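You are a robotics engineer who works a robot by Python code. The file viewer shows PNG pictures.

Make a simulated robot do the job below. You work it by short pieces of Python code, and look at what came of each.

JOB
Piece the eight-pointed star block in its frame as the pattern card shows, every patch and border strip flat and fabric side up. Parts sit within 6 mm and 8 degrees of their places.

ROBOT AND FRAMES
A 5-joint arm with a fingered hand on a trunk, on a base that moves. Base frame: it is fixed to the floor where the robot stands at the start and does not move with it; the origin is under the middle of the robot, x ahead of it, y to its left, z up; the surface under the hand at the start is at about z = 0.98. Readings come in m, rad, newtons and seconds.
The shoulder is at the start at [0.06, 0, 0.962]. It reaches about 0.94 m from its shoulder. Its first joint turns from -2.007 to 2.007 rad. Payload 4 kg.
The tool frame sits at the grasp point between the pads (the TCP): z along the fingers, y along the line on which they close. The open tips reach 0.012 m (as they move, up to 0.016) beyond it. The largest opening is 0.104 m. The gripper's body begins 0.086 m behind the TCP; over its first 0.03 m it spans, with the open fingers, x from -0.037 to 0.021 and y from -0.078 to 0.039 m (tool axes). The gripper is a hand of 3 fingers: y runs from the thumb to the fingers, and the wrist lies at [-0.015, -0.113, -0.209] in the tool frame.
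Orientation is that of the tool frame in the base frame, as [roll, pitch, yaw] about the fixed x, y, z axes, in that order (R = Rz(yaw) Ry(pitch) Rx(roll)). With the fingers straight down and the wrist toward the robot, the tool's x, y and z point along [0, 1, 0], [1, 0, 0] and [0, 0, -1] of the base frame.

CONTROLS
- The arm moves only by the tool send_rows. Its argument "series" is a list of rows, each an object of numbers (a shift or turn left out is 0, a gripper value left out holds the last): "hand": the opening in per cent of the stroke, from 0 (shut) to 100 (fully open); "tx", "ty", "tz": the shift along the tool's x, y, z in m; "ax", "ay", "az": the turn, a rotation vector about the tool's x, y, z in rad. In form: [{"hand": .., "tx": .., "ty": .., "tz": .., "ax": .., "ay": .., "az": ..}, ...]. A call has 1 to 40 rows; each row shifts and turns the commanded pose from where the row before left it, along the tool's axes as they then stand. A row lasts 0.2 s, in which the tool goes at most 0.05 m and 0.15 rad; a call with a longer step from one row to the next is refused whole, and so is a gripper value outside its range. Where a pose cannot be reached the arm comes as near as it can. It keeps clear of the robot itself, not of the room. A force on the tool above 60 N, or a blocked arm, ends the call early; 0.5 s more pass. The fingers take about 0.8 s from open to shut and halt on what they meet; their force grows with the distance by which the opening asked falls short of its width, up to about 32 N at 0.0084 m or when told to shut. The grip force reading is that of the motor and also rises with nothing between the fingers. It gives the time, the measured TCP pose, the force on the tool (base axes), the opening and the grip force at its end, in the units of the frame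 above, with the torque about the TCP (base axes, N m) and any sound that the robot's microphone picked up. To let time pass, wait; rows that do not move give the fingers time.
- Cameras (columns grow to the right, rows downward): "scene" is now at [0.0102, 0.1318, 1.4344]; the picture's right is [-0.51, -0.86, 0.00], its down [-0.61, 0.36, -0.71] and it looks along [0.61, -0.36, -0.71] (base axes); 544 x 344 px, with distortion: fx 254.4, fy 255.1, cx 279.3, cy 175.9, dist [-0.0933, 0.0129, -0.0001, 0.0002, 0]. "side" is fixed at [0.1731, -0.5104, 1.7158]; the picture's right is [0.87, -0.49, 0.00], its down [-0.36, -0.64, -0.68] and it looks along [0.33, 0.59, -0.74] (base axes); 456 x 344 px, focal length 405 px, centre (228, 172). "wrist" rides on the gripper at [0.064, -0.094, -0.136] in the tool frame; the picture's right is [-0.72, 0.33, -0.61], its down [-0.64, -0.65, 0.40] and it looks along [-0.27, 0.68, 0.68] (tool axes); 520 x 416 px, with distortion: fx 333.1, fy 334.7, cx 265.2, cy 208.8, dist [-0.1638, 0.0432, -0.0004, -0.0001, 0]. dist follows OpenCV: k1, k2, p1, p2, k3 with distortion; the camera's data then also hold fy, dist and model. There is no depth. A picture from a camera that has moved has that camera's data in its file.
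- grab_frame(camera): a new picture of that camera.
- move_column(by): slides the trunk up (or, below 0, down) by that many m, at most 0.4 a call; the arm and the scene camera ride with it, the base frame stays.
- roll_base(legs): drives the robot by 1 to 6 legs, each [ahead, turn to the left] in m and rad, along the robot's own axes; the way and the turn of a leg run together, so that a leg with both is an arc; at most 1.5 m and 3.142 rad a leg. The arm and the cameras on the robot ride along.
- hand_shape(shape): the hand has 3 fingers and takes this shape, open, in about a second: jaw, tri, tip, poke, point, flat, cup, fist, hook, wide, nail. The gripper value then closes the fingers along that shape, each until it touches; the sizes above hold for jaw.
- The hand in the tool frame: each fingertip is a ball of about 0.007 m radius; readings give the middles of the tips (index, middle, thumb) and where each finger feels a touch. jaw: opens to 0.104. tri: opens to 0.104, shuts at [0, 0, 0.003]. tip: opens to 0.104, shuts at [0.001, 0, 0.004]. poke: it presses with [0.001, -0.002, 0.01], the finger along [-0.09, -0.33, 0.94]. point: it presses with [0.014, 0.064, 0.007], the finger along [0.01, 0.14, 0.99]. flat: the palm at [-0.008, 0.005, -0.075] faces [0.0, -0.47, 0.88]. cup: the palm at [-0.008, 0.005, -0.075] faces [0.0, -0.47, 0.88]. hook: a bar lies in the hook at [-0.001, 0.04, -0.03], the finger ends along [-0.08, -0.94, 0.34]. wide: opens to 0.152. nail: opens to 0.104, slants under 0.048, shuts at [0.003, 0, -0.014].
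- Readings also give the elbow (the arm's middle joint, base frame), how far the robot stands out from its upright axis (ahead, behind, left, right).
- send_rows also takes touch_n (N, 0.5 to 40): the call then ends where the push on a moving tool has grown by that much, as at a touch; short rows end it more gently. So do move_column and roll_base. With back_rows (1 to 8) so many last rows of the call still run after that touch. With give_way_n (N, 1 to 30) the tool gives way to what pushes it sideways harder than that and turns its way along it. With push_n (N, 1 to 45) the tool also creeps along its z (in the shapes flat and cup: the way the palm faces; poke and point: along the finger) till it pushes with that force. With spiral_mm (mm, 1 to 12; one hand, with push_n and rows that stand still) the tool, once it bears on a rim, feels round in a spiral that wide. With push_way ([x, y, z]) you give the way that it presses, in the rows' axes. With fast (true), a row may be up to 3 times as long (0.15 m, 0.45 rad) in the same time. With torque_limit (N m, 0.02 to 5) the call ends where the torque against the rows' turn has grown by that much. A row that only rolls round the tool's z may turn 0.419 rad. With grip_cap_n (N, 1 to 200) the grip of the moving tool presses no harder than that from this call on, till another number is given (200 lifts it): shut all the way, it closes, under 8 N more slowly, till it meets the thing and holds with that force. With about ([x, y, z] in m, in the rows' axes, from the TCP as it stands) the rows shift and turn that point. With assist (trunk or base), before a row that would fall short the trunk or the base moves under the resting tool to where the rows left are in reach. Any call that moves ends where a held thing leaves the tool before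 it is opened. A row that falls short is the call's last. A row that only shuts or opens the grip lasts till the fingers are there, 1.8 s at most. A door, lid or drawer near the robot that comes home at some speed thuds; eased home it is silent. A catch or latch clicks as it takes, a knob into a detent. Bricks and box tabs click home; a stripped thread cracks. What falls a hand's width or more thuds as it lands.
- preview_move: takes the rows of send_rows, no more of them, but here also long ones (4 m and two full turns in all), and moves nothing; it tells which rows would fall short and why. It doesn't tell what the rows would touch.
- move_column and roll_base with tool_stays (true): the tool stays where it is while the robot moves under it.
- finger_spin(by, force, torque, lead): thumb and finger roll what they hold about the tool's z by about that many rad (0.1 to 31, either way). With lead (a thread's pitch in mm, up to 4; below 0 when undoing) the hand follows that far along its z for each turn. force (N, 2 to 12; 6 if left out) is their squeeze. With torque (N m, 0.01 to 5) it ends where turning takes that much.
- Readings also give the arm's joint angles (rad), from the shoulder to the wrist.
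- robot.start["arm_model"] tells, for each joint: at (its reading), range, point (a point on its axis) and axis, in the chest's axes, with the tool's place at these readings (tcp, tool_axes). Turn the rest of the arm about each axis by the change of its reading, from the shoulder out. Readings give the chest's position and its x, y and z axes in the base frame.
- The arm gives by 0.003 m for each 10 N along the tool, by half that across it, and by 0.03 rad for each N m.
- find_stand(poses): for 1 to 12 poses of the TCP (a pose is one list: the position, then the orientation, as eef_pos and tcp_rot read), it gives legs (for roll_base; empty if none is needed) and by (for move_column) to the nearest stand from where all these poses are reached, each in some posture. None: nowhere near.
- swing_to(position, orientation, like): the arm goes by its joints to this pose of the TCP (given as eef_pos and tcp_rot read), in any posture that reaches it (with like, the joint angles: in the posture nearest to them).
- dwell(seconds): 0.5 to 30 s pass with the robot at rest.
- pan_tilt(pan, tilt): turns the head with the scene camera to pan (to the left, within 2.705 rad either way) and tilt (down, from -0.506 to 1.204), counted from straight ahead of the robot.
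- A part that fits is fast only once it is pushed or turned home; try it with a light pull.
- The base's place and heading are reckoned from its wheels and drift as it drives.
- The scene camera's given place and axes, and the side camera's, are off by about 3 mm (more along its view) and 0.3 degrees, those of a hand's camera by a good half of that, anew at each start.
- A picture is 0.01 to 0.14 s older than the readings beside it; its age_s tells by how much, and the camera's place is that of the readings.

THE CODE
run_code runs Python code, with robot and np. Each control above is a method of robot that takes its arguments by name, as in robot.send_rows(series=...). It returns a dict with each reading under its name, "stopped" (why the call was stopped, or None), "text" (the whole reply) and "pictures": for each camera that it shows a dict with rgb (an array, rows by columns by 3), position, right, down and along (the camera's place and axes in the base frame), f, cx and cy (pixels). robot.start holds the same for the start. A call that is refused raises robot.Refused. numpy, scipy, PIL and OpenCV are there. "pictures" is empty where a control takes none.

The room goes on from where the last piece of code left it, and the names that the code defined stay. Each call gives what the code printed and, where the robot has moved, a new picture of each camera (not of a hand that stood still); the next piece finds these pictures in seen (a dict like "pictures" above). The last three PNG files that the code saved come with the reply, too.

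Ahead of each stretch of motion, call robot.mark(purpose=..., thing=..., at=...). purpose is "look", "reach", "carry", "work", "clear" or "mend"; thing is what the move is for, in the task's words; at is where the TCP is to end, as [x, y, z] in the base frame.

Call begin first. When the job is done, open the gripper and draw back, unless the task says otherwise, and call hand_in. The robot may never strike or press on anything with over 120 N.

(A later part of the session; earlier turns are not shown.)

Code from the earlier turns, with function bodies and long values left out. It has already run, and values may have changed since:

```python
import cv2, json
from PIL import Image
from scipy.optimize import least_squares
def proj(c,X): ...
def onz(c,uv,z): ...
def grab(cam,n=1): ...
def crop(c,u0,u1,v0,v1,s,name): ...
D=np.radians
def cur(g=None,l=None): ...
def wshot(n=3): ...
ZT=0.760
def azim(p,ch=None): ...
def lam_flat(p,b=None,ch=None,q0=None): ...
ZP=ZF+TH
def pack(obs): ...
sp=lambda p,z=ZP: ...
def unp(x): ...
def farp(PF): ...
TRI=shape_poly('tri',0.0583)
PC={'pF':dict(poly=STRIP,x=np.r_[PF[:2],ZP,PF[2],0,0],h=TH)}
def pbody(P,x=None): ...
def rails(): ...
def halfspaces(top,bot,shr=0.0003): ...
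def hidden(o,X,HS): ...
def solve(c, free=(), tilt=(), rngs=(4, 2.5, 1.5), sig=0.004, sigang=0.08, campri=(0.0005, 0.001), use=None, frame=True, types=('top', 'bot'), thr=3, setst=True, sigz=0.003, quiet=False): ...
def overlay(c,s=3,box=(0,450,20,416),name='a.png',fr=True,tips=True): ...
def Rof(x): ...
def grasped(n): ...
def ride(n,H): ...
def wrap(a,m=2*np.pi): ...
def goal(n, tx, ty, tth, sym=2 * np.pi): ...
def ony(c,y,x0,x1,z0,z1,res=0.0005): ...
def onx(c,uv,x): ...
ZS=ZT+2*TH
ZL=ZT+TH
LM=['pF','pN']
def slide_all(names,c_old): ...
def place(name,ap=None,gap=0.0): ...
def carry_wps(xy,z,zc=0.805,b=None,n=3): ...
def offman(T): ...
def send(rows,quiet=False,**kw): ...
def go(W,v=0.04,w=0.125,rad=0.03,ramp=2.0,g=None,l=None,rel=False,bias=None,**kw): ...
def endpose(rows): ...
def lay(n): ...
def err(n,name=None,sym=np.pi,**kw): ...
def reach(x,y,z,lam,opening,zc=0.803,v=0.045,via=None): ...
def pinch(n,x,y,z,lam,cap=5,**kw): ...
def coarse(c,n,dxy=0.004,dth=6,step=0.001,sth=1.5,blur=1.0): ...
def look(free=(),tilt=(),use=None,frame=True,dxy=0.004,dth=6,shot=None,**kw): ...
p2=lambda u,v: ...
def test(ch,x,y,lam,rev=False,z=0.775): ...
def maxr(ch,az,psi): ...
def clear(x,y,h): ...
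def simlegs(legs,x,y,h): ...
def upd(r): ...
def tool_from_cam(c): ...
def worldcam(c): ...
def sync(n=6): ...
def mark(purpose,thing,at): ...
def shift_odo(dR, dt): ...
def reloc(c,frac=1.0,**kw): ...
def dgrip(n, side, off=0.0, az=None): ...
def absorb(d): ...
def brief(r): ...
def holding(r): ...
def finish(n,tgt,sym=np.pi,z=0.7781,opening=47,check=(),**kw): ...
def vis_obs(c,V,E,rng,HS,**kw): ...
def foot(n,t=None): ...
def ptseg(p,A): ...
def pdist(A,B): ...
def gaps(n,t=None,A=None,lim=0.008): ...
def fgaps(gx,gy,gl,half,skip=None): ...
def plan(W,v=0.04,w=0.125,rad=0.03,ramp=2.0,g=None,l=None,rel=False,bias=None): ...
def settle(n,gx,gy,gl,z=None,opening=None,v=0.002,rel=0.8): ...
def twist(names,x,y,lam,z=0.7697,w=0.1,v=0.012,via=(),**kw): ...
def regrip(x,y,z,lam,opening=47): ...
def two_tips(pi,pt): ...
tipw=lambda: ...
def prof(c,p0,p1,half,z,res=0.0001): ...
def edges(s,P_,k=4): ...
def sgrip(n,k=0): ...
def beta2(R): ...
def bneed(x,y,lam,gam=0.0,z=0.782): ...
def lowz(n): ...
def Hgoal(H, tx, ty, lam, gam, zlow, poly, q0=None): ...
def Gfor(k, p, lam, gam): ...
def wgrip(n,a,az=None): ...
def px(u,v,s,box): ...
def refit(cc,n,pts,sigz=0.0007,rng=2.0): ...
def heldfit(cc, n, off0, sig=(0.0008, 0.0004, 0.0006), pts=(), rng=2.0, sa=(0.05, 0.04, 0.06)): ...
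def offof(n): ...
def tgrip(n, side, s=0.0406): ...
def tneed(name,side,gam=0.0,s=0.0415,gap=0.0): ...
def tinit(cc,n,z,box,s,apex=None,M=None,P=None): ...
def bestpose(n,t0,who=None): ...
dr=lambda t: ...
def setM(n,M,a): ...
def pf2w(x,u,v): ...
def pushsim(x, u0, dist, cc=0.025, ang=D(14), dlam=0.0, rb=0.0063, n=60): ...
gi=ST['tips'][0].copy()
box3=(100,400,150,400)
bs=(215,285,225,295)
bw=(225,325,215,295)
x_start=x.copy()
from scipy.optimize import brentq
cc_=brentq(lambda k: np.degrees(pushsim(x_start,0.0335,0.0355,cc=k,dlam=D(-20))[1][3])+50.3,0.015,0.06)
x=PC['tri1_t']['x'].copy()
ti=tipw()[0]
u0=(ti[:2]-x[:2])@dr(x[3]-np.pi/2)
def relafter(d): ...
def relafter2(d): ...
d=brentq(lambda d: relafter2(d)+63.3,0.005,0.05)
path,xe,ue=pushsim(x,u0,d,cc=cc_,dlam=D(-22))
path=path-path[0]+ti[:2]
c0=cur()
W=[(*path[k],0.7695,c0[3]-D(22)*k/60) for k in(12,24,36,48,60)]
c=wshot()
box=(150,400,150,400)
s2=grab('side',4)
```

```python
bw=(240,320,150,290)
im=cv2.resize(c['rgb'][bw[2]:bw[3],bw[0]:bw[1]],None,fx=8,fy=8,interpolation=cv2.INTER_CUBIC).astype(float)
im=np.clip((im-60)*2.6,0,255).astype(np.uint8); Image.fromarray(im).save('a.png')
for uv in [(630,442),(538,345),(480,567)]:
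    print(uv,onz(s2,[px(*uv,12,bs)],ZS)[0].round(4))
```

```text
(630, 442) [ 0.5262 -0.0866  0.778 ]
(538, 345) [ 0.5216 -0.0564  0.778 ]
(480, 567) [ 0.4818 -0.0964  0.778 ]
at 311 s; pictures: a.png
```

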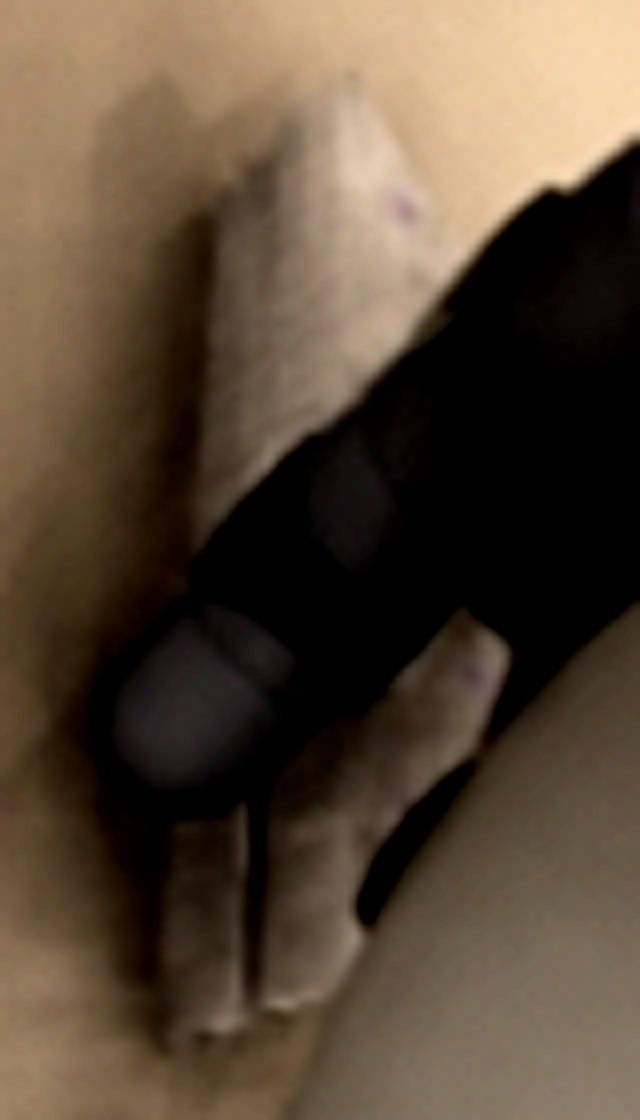

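```python
for uv,z in [((345,75),ZS),((345,975),ZS),((345,830),ZS),((262,1008),ZL),((275,140),ZL),((243,1030),ZL),((168,1048),ZT),((215,205),ZT),((195,540),ZT),((455,245),ZS)]:
    print(uv,onz(c,[px(*uv,8,bw)],z)[0].round(4))
print(foot('tri1_t').round(4))
```

```text
(345, 75) [ 0.5168 -0.0341  0.778 ]
(345, 975) [ 0.474  -0.1019  0.778 ]
(345, 830) [ 0.4798 -0.0926  0.778 ]
(262, 1008) [ 0.474 -0.102  0.769]
(275, 140) [ 0.5157 -0.0355  0.769 ]
(243, 1030) [ 0.4714 -0.1028  0.769 ]
(168, 1048) [ 0.4721 -0.1022  0.76  ]
(215, 205) [ 0.5154 -0.0373  0.76  ]
(195, 540) [ 0.4962 -0.0659  0.76  ]
(455, 245) [ 0.5212 -0.0507  0.778 ]
[[ 0.5308 -0.0883]
 [ 0.5163 -0.0318]
 [ 0.4744 -0.1028]]
at 311 s; pictures: none, as the robot has not moved
```

```python
def setMP(n,M,P):
    M=np.array(M);P=np.array(P); d=P-M; a=np.arctan2(d[1],d[0])-np.pi/2; x=PC[n]['x']; x[3]=a; x[:2]=(M+P)/2+0.01374*dr(a)
setMP('tri1_t',(0.474,-0.1019),(0.5168,-0.0341)); setMP('tri1_l',(0.4717,-0.1025),(0.5156,-0.0365))
g=tgrip('tri1_t',1,0.042); print(np.round(g[:2],4),np.degrees(g[2]),np.degrees(g[2]-azim(g[:2])),bneed(*g,z=0.7776), tneed('tN',1))
```

```text
[ 0.5103 -0.0745] -9.76292463901505 -42.28411629636821 35.94797967719012 ((np.float64(0.3540656041764488), np.float64(0.198779972095654), np.float64(0.39030763142140423)), np.float64(35.709760350999105))
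at 311 s; pictures: none, as the robot has not moved
```

```python
mark('reach','top white triangle',[g[0],g[1],0.7776])
c0=cur(); back=-0.003*dr(PC['tri1_t']['x'][3])
W=[(c0[0]+back[0],c0[1]+back[1],0.780,c0[3]),(c0[0]+back[0]+0.002,c0[1]+back[1]+0.002,0.795,c0[3]-D(5)),(g[0],g[1],0.795,g[2],47),(g[0],g[1],0.790,g[2])]
r=go(W,v=0.03,rad=0.006)
c=wshot(); box=(130,400,130,400); overlay(c,4,box); crop(c,*box,4,'b.png')
```

```text
t=313.9 stop=None G=[ 0.5095 -0.0738  0.789 ] lam=-9.68 gam=0.04 beta=35.9 F=[0.4, -0.2, 0.1] gap=0.0472 gf=0.0 idx=[-0.0007  0.0312  0.004 ] th=[-0.0001 -0.0323  0.003 ] chestz=1.21
    cmd-act [1.  0.5 1.4] [ 0.3  0.7 -1.4]
at 314 s; pictures: scene, wrist, side, a.png, b.png
```

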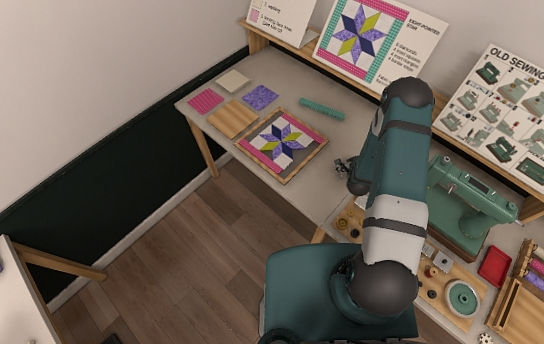

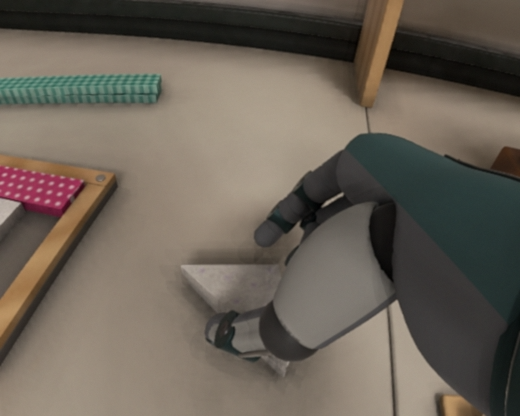

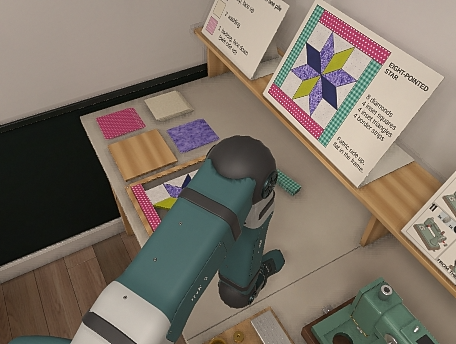

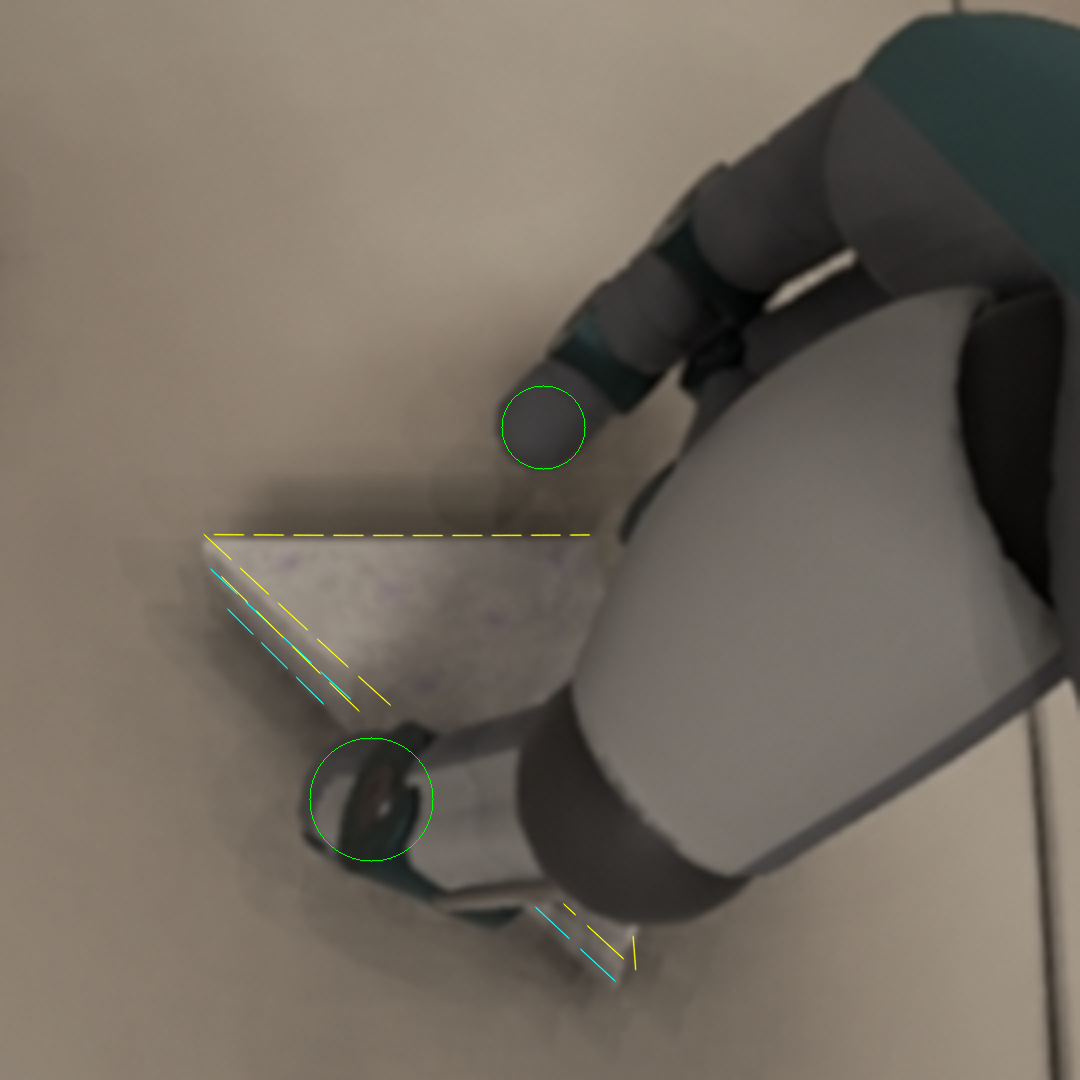

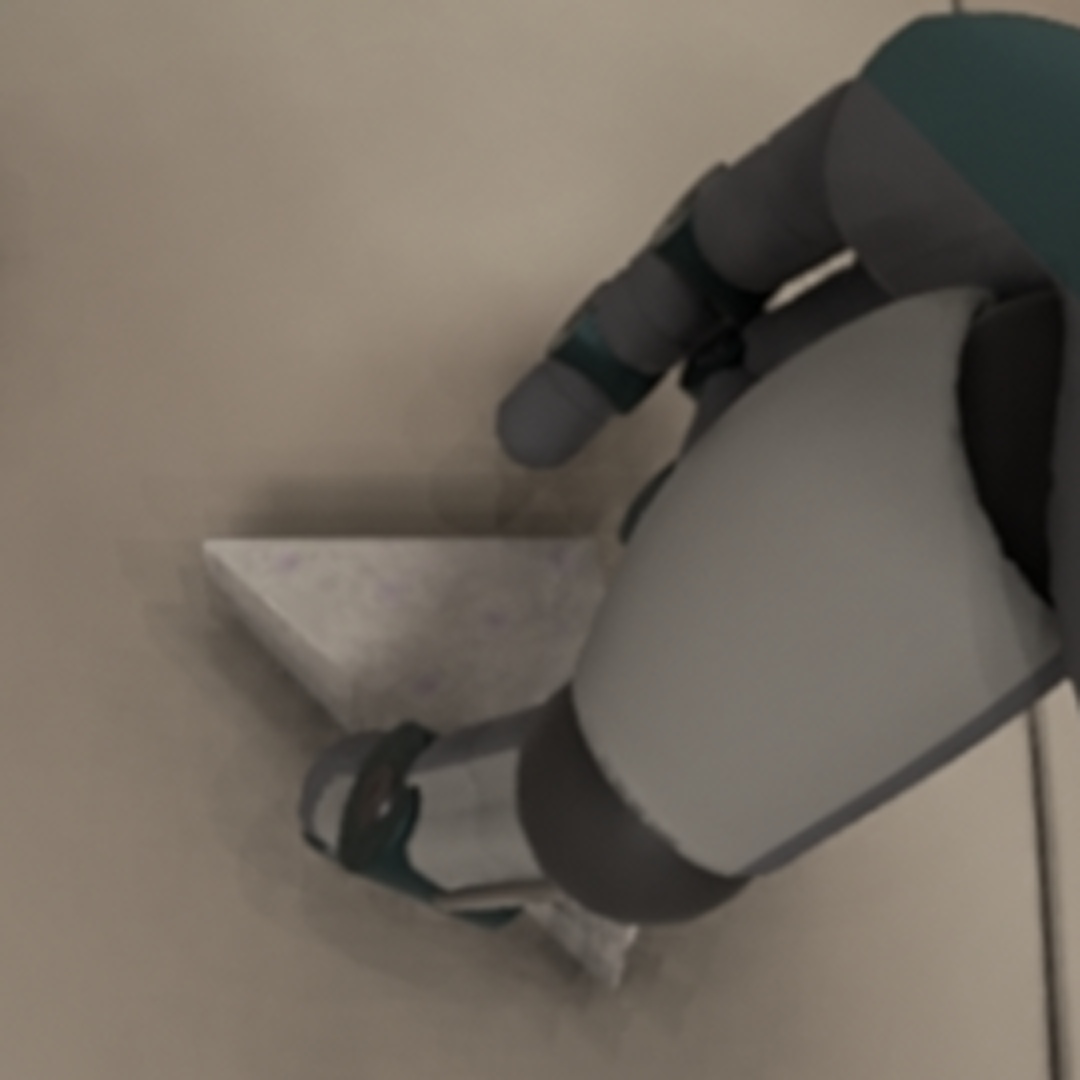

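```python
PC['tri1_t']['types']=('top',)
cc=solve(c,['tri1_t'],use=['pF','sFR'],rngs=(2.0,1.5),thr=2)
overlay(cc,4,box)
g=tgrip('tri1_t',1,0.0425); print(np.round(g[:2],4),np.degrees(g[2]),bneed(*g,z=0.7776))
```

```text
cam corr [ 0.2 -1.  -0.4  0.  -0.3 -0.2] frame pts 31
tri1_t [ 0.5062 -0.0755  0.778 ] [-31.96   0.     0.  ] n 34 res 0.08 in tool [-7.2 -3.8 10.8]
[ 0.5094 -0.0752] -9.464718528179844 35.51064553641003
at 314 s; pictures: a.png
```

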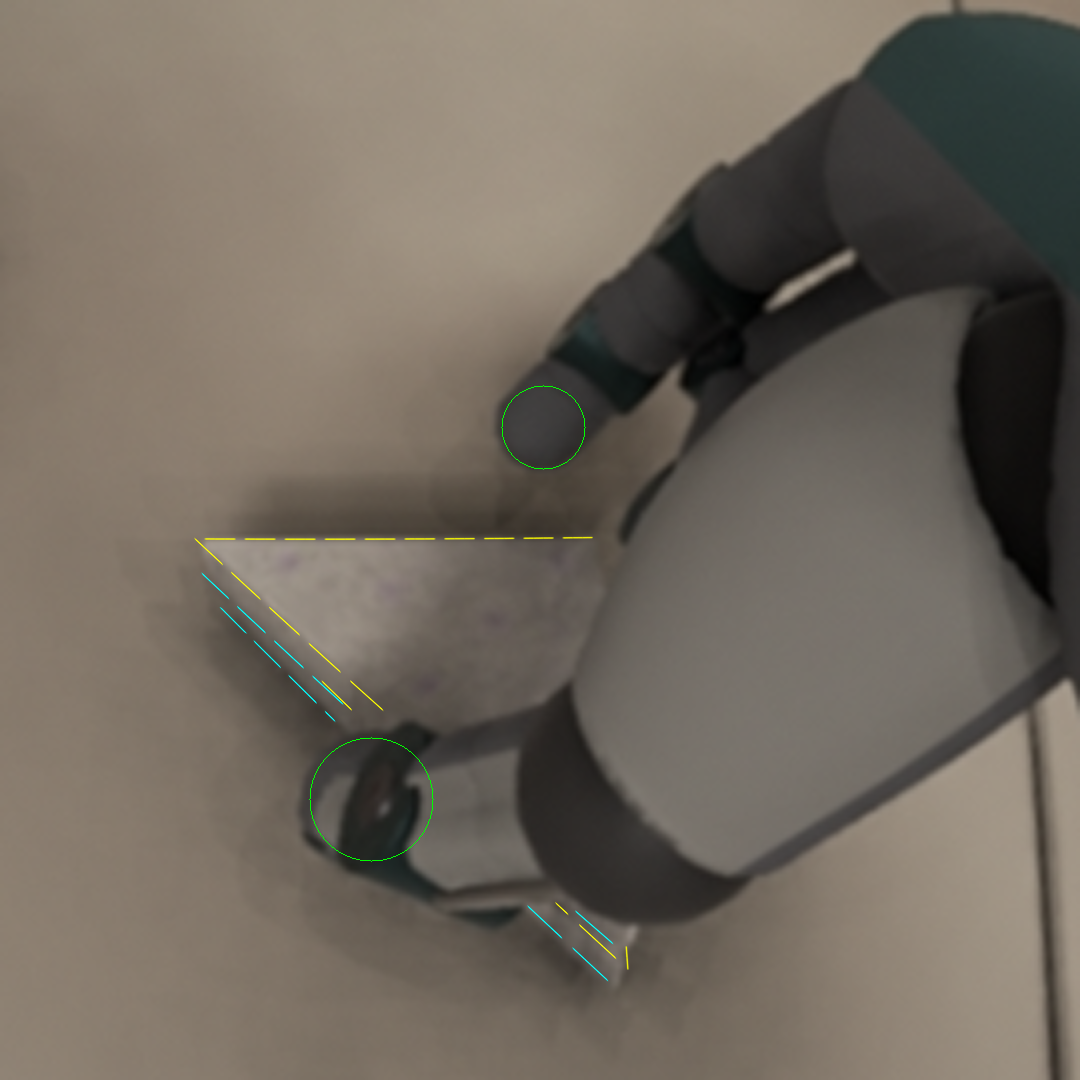

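```python
tinit(cc,'tri1_t',ZS,box,4,apex=(598,537),P=(201,540))
g=tgrip('tri1_t',1,0.0425); print(np.round(g[:2],4),np.degrees(g[2]),bneed(*g,z=0.7776))
r=pinch('tri1_t',g[0],g[1],0.7772,g[2],cap=5)
print(holding(r),tipw().round(4))
c=wshot(); overlay(c,4,box); crop(c,*box,4,'b.png')
```

```text
init [ 0.5063 -0.0766] -31.7 scale 0.9994669797164534
[ 0.5095 -0.0762] -9.194670301856979 34.974834993277064
t=316.2 stop=None G=[ 0.5113 -0.0758  0.7772] lam=-9.25 gam=-0.10 beta=34.9 F=[0.0, 0.4, -0.1] gap=0.0319 gf=2.9 idx=[-0.0007  0.0243  0.0051] th=[ 0.0005 -0.0224  0.0029] chestz=1.21
    {'touch': [[-0.0018, 0.0191, 0.0024], None, [-0.0019, -0.0172, 0.0023]]}
    cmd-act [-1.4  0.9  1.1] [ 1.7 -1.5  0.3]
True [[ 0.5358 -0.0792  0.775 ]
 [ 0.5018 -0.1129  0.8172]
 [ 0.4897 -0.0719  0.7776]]
at 316 s; pictures: scene, wrist, side, a.png, b.png
```

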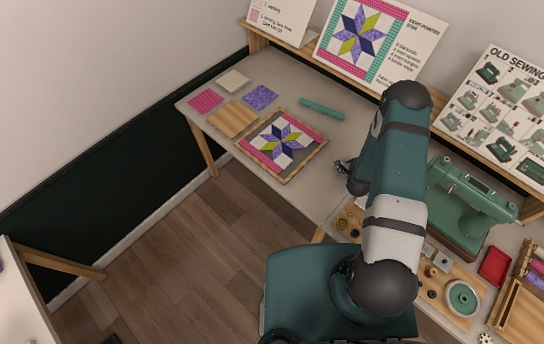

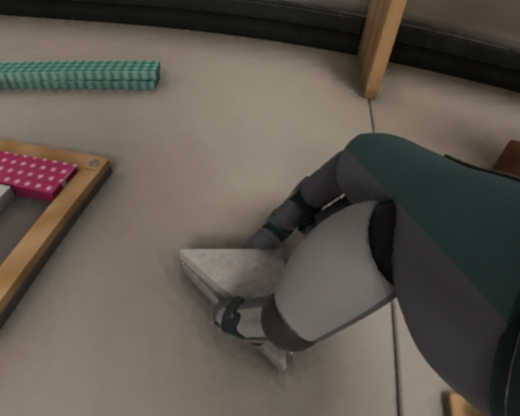

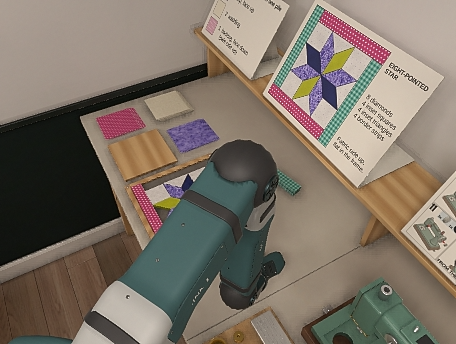

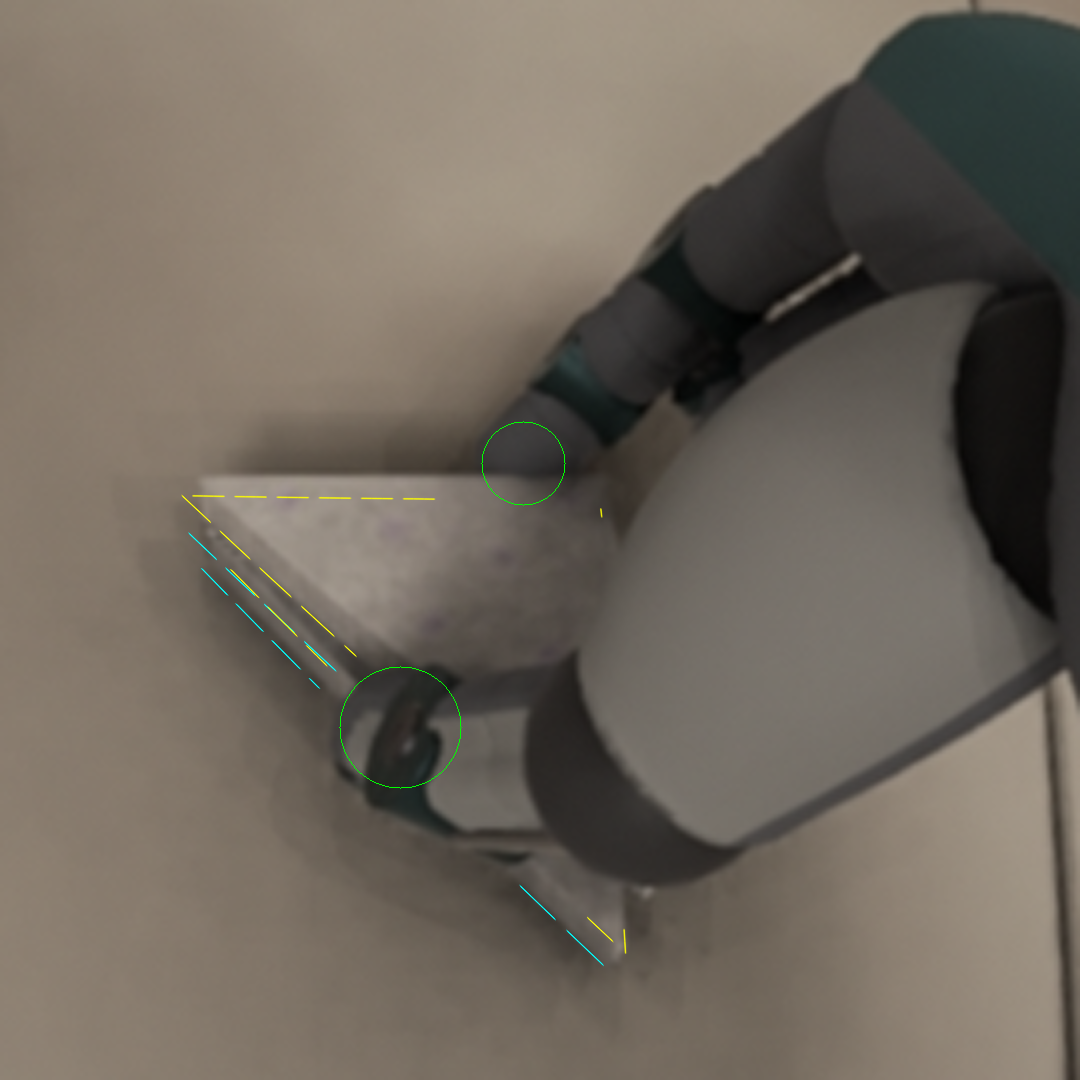

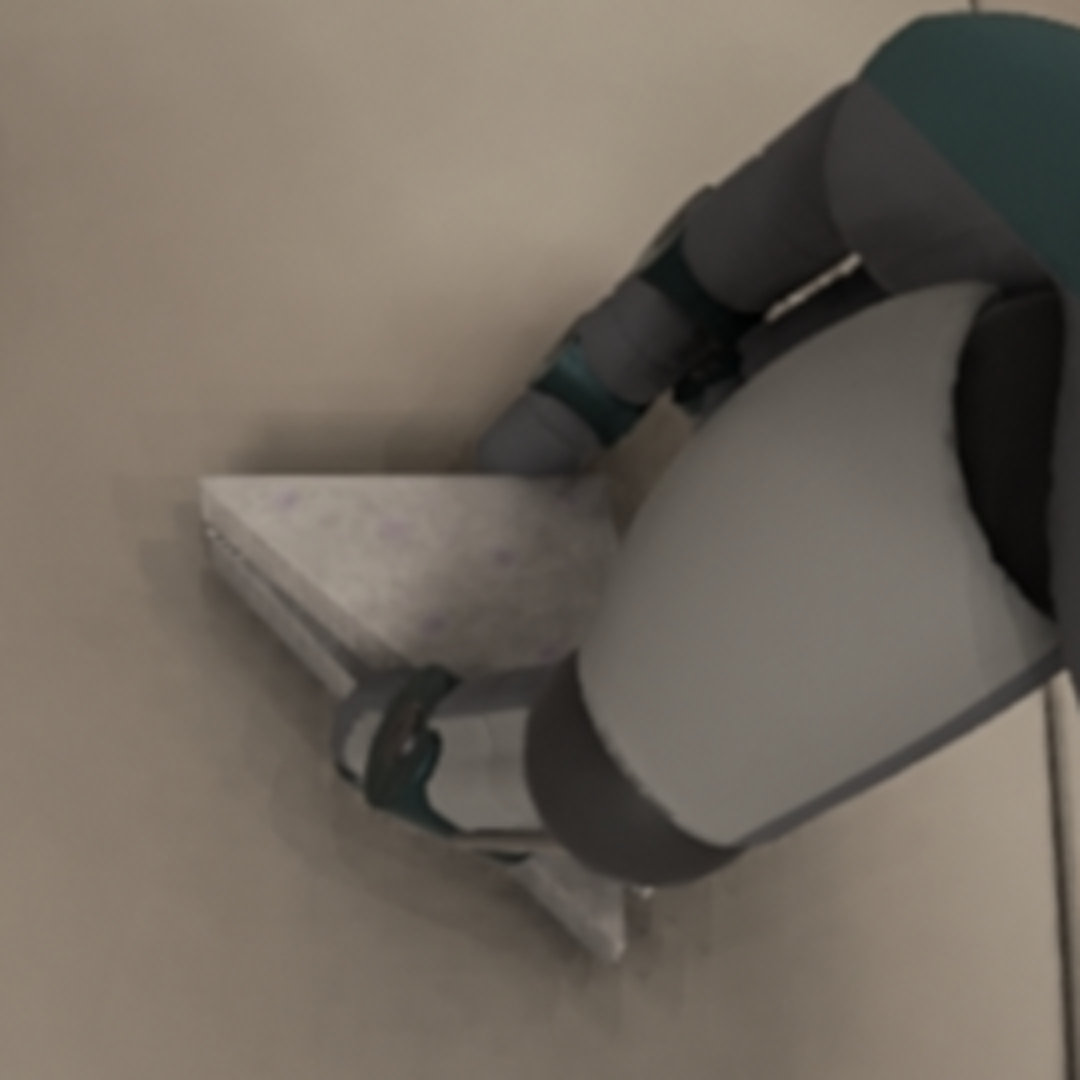

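```python
PC['tN']=PC.pop('tri1_t'); PC['tN']['types']=('top','bot')
tinit(c,'tN',ZS+0.0005,box,4,apex=(603,473),P=(201,477),M=(622,955))
PC['tri1_l']['x'][:2]+=[0.0005,-0.001]
print(offof('tN')*1000)
H=grasped('tN')
tg=place('tN'); g=goal('tN',*tg); print(np.round(g[:2],4),np.degrees(g[2]),np.degrees(lam_flat(g[:2])))
mark('carry','white triangle to the near notch',[g[0],g[1],0.788])
W=carry_wps(g[:2],0.793,zc=0.802,n=3)
r=go(W,v=0.04,rad=0.012)
ride('tN',H)
c=wshot(); box=(100,400,130,416); overlay(c,4,box); crop(c,*box,4,'b.png')
```

```text
init [ 0.507  -0.0765] -35.4 scale 1.0512844879384038
[-1.35873798 -4.2198343   1.32734986]
[0.3551 0.199 ] 26.05660927166392 22.889863644532646
t=318.9 stop=None G=[0.3552 0.1998 0.7915] lam=22.97 gam=-0.13 beta=34.6 F=[0.2, -0.2, 0.9] gap=0.0303 gf=5.2 idx=[0.0012 0.023  0.0043] th=[ 0.0001 -0.0216  0.0035] chestz=1.21
    {'touch': [[-0.0011, 0.0193, 0.003], None, [-0.0005, -0.0169, 0.002]]}
    cmd-act [0.1 0.4 1.9] [ 4.8 -0.5 -1.5]
at 319 s; pictures: scene, wrist, side, a.png, b.png
```

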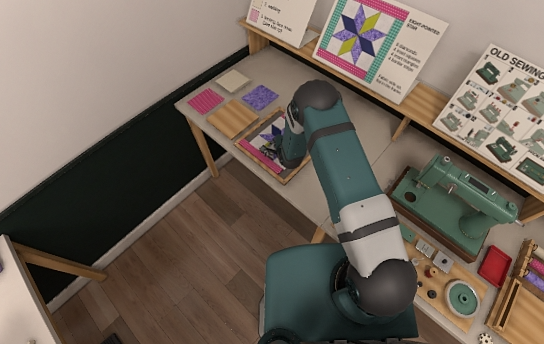

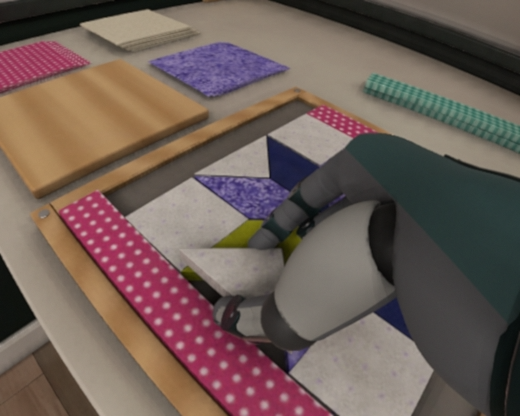

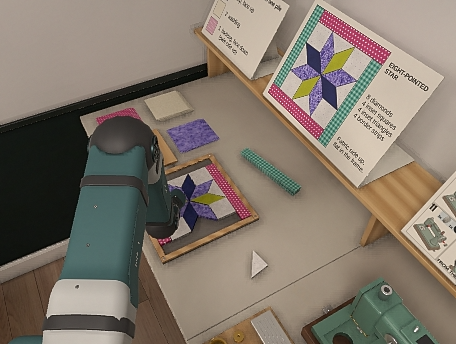

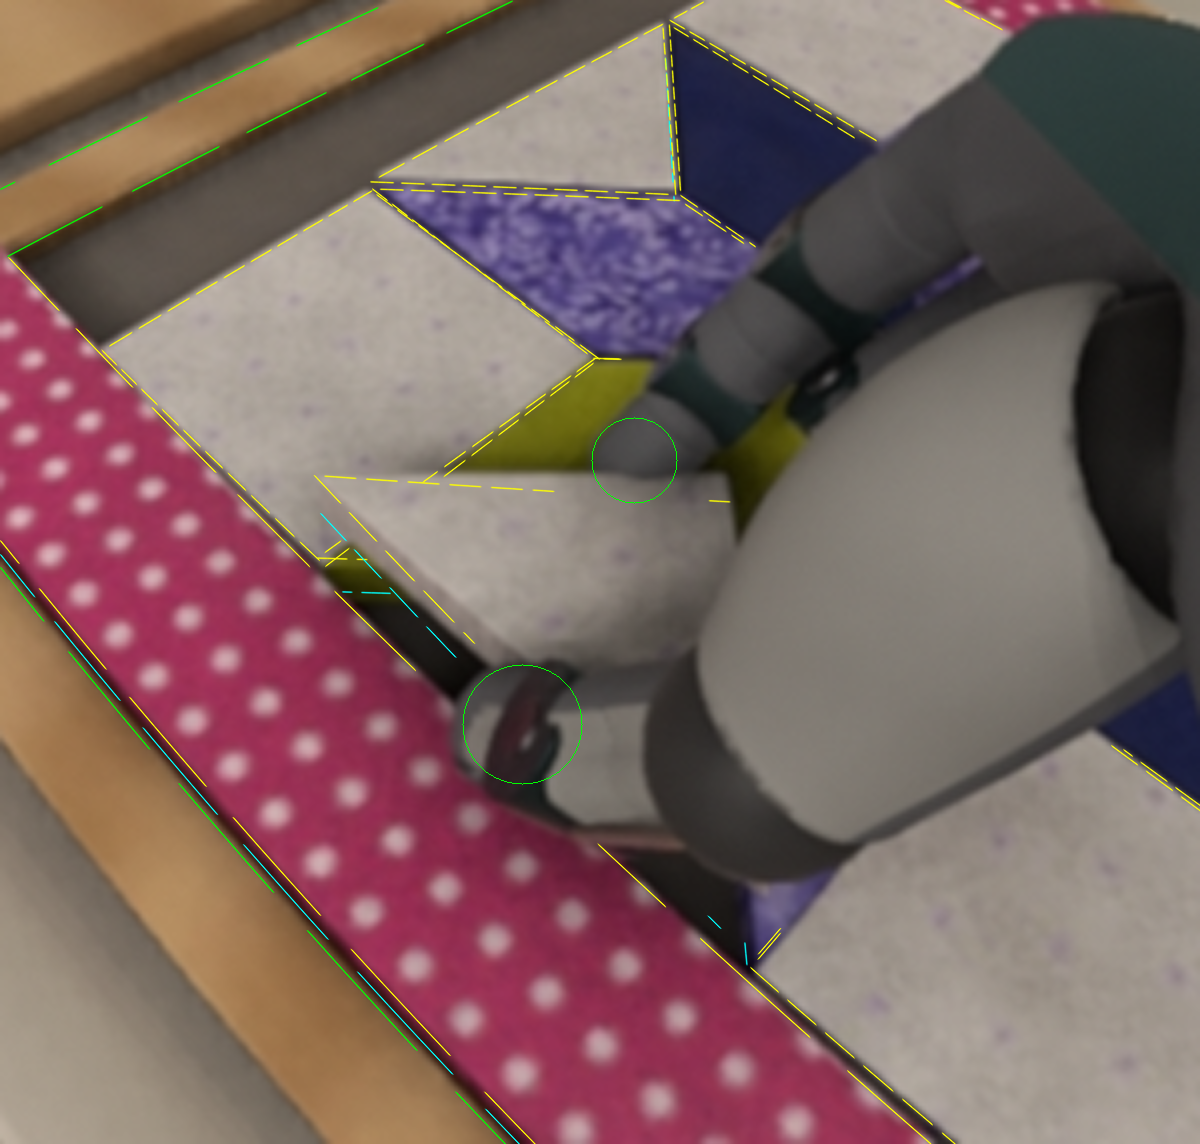

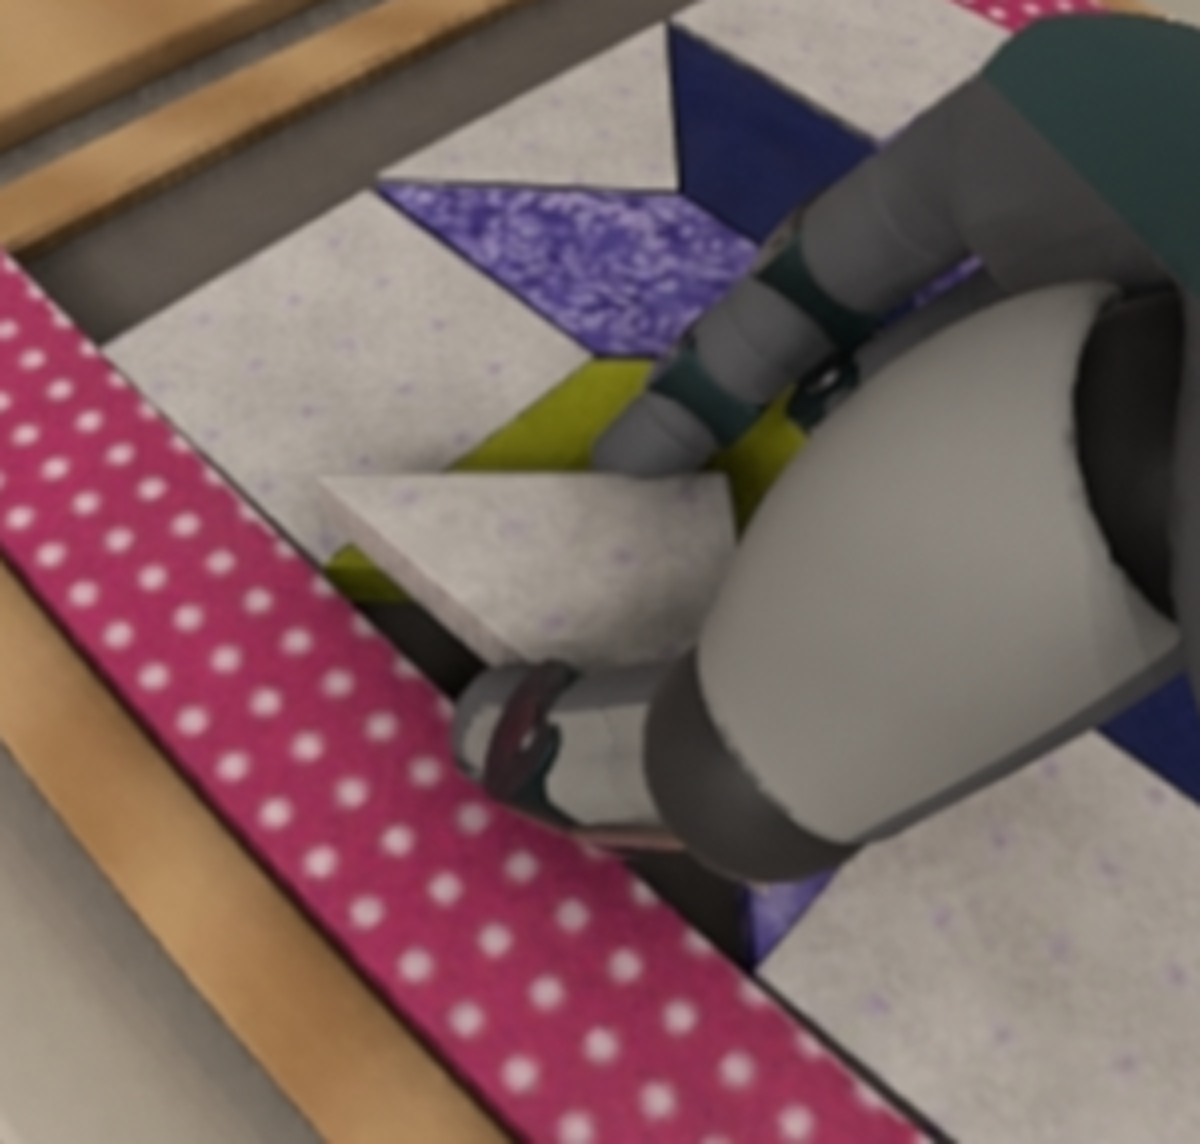

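```python
zt=cur()[2]+0.0012
tinit(c,'tN',zt,box,4,apex=(726,473),P=(319,476))
print(LM)
cc=solve(c,[],use=LM,rngs=(2.0,1.5),thr=2,campri=(0.001,0.001))
tinit(cc,'tN',cur()[2]+0.0012,box,4,apex=(726,473),P=(319,476))
print(TRI)
off=heldfit(cc,'tN',offof('tN'),sig=(0.002,0.001,0.001),pts=[(0,px(726,473,4,box)),(1,px(319,476,4,box))])
print(gaps('tN'), cur().round(4),tipw().round(4))
b2=(160,320,225,385); overlay(cc,7,b2); 
im=cv2.resize(c['rgb'][b2[2]:b2[3],b2[0]:b2[1]],None,fx=7,fy=7,interpolation=cv2.INTER_CUBIC).astype(float)
Image.fromarray(np.clip((im/255)**0.7*300,0,255).astype(np.uint8)).save('b.png')
```

```text
init [0.3557 0.1977] 2.1 scale 0.9863859574601743
['pF', 'pN', 'D4', 'D8', 'D3', 'D7', 'D2', 'D6', 'sNR', 'sFL', 'D1', 'D5', 'sFR', 'sNL', 'tL', 'tF']
cam corr [-0.4 -0.1 -0.3 -0.4 -0.3 -1.1] frame pts 127
init [0.3553 0.1976] 2.0 scale 0.9863617095344842
[[ 0.02748288  0.        ]
 [-0.01374144  0.04122433]
 [-0.01374144 -0.04122433]]
tN [0.3549 0.1981 0.7922] [ 1.23 -0.68 -0.85] n 53 res 0.29 offset [-1.5 -0.5  1.1]
{'pN': 4.4, 'D7': -0.1, 'D6': -5.1, 'sNR': 3.2, 'sNL': -4.0} [ 0.3547  0.1997  0.7912  0.3999 -0.0023] [[0.3756 0.2104 0.7907]
 [0.3694 0.1615 0.8355]
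 [0.335  0.1918 0.7909]]
at 319 s; pictures: a.png, b.png
```

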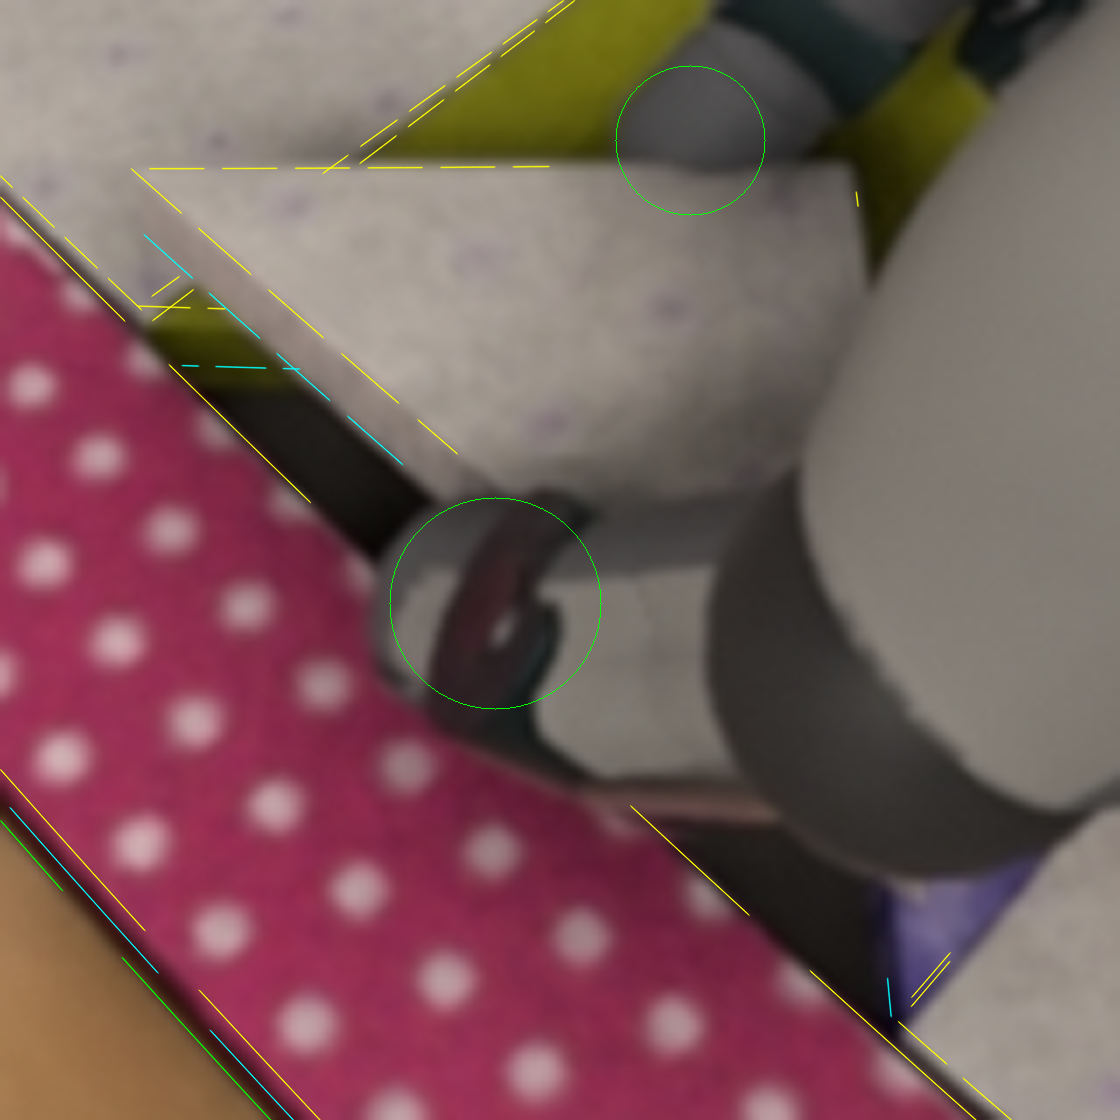

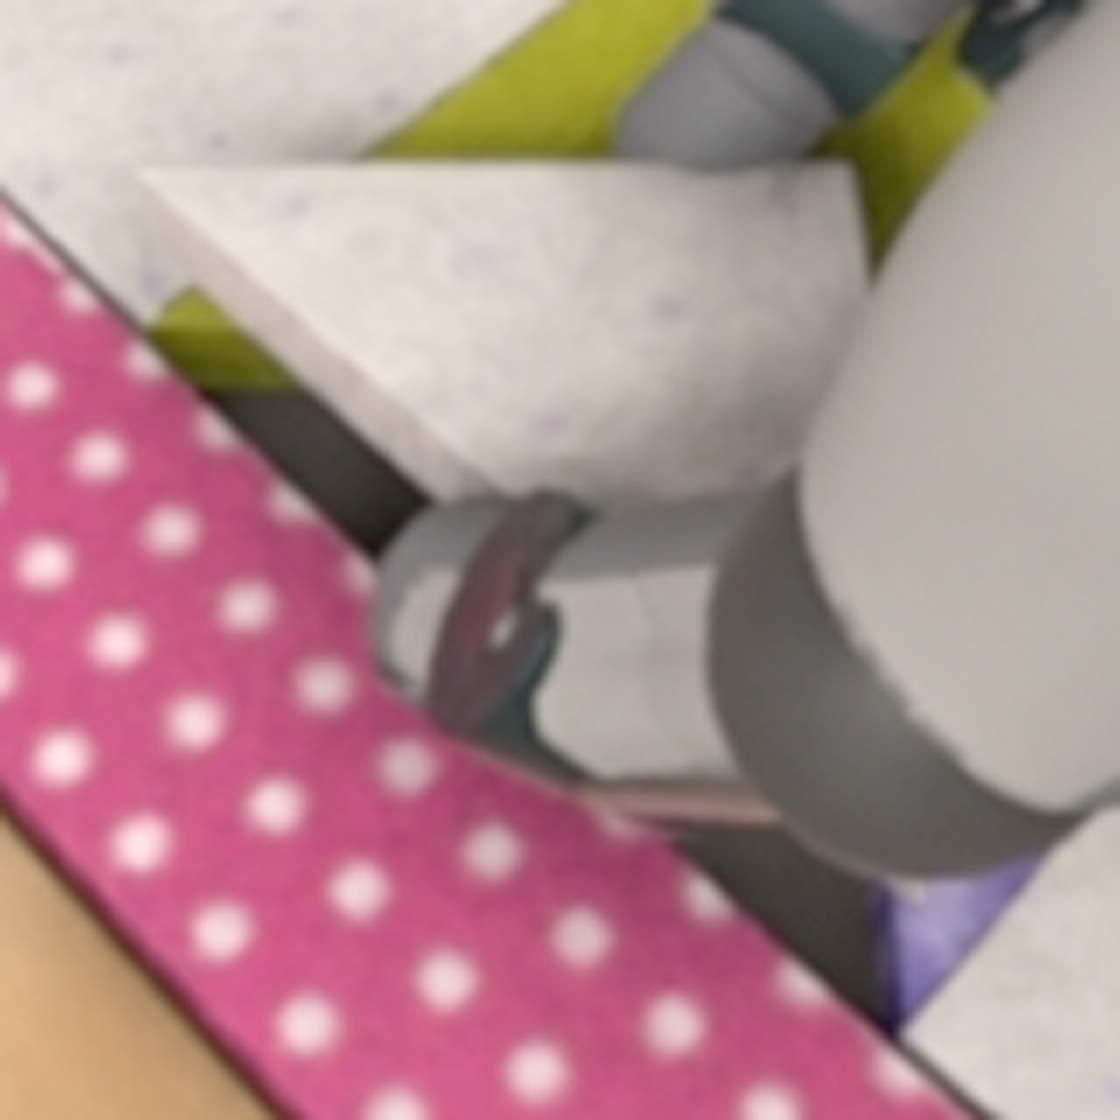

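```python
for nm,uv,z in [('D6 top',(150,329),ZP),('D6 top',(235,331),ZP),('D6 bot',(212,388),0.768),('D6 bot',(296,388),0.768),('D6/sNL',(190,290),ZP),('D6/sNL',(365,155),ZP),('D6/sNL',(565,2),ZP),
                ('pN',(145,330),ZP),('pN',(380,560),ZP),('pN',(680,840),ZP),('pN',(900,1042),ZP),('pN',(0,197),ZP),('D7 top',(890,895),ZP),('D7 top',(902,1025),ZP),('D7 bot',(868,880),0.768),('D7/sNR',(1040,860),ZP),('sNR cor',(905,1032),ZP)]:
    print(nm,onz(cc,[px(*uv,7,b2)],z)[0].round(4))
print(onz(cc,[px(597,357,4,box)],ZP).round(4))
for n in('D6','D7','sNL','sNR','pN','D5'): print(n,foot(n).round(4).tolist())
```

```text
D6 top [0.3368 0.2345 0.777 ]
D6 top [0.3418 0.2295 0.777 ]
D6 bot [0.34   0.2313 0.768 ]
D6 bot [0.3453 0.2264 0.768 ]
D6/sNL [0.3417 0.2352 0.777 ]
D6/sNL [0.362  0.2358 0.777 ]
D6/sNL [0.3877 0.2363 0.777 ]
pN [0.3365 0.2347 0.777 ]
pN [0.3363 0.2056 0.777 ]
pN [0.3363 0.1736 0.777 ]
pN [0.3361 0.1524 0.777 ]
pN [0.3358 0.254  0.777 ]
D7 top [0.3438 0.1597 0.777 ]
D7 top [0.3371 0.153  0.777 ]
D7 bot [0.347  0.1629 0.768 ]
D7/sNR [0.3535 0.1533 0.777 ]
sNR cor [0.3369 0.1526 0.777 ]
[[0.3958 0.2361 0.777 ]]
D6 [[0.4369, 0.1949], [0.3959, 0.2365], [0.3375, 0.237], [0.3785, 0.1954]]
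D7 [[0.4386, 0.1956], [0.3802, 0.1953], [0.3391, 0.1538], [0.3975, 0.1541]]
sNL [[0.3954, 0.2948], [0.3366, 0.2939], [0.3376, 0.2351], [0.3963, 0.236]]
sNR [[0.3371, 0.1534], [0.3377, 0.0946], [0.3965, 0.0952], [0.3959, 0.154]]
pN [[0.3354, 0.0959], [0.3361, 0.3305], [0.305, 0.3305], [0.3043, 0.0959]]
D5 [[0.4369, 0.1954], [0.4371, 0.2538], [0.3959, 0.2952], [0.3957, 0.2368]]
at 319 s; pictures: none, as the robot has not moved
```

```python
def fitedges(cc,n,obs,free=(0,1,3),sg=None):
    # obs: list of (i,j,uv) pixel on edge i-j of the body's vertices (top 0..k-1, bottom k..), or (i,None,uv) corner
    P=PC[n]; x0=P['x'].copy(); free=list(free); sg=np.array([0.003,0.003,0.001,0.05,0.03,0.03]) if sg is None else np.array(sg)
    def res(x):
        V=np.vstack(pbody(P,x)); out=[]
        for i,j,uv in obs:
            if j is None: out+=list(proj(cc,V[i])[0]-uv)
            else:
                X=V[i]+np.linspace(-0.1,1.1,121)[:,None]*(V[j]-V[i]); U=proj(cc,X); k=min(np.argmin(((U-uv)**2).sum(1)),119); t=U[k+1]-U[k]; t/=np.linalg.norm(t); out.append(t[0]*(uv-U[k])[1]-t[1]*(uv-U[k])[0])
        return np.array(out)
    def f(y):
        x=x0.copy(); x[free]=y; return np.r_[res(x)/0.3,((x-x0)/sg)[free]]
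    s=least_squares(f,x0[free],x_scale=sg[free],diff_step=None); P['x'][free]=s.x
    cov=np.linalg.inv(s.jac.T@s.jac)
    print(n,P['x'][:3].round(4),np.degrees(P['x'][3:]).round(2),'res',res(P['x']).round(1),'sd',(np.sqrt(np.diag(cov))*1000).round(1))
q7=lambda u,v:px(u,v,7,b2); q4=lambda u,v:px(u,v,4,box)
fitedges(cc,'D6',[(2,3,q7(150,329)),(2,3,q7(235,331)),(6,7,q7(212,388)),(6,7,q7(296,388)),(1,2,q7(190,290)),(1,2,q7(365,156)),(1,2,q7(565,3)),(0,1,q4(645,361))])
fitedges(cc,'D7',[(1,2,q7(890,895)),(1,2,q7(902,1025)),(5,6,q7(868,880)),(2,3,q7(1035,858))],sg=[0.001,0.001,1,0.008,1,1])
PC['pN']['x'][0]+=0.0003
PC['sNL']['x'][1]+=0.0002; PC['sNR']['x'][1]-=0.0005
print(foot('D6').round(4).tolist(),foot('D7').round(4).tolist())
```

```text
D6 [0.3863 0.2155 0.777 ] [-21.36   0.     0.  ] res [-0.1  0.1  0.  -0.  -0.   0.   0.  -0. ] sd [0.2 0.2 4.6]
D7 [0.3876 0.1744 0.777 ] [22.62  0.    0.  ] res [ 0.   0.1 -0.   0.1] sd [0.3 0.3 6.8]
[[0.4366, 0.1959], [0.3945, 0.2363], [0.3361, 0.2352], [0.3782, 0.1947]] [[0.4374, 0.1952], [0.379, 0.195], [0.3378, 0.1537], [0.3962, 0.1538]]
at 319 s; pictures: none, as the robot has not moved
```

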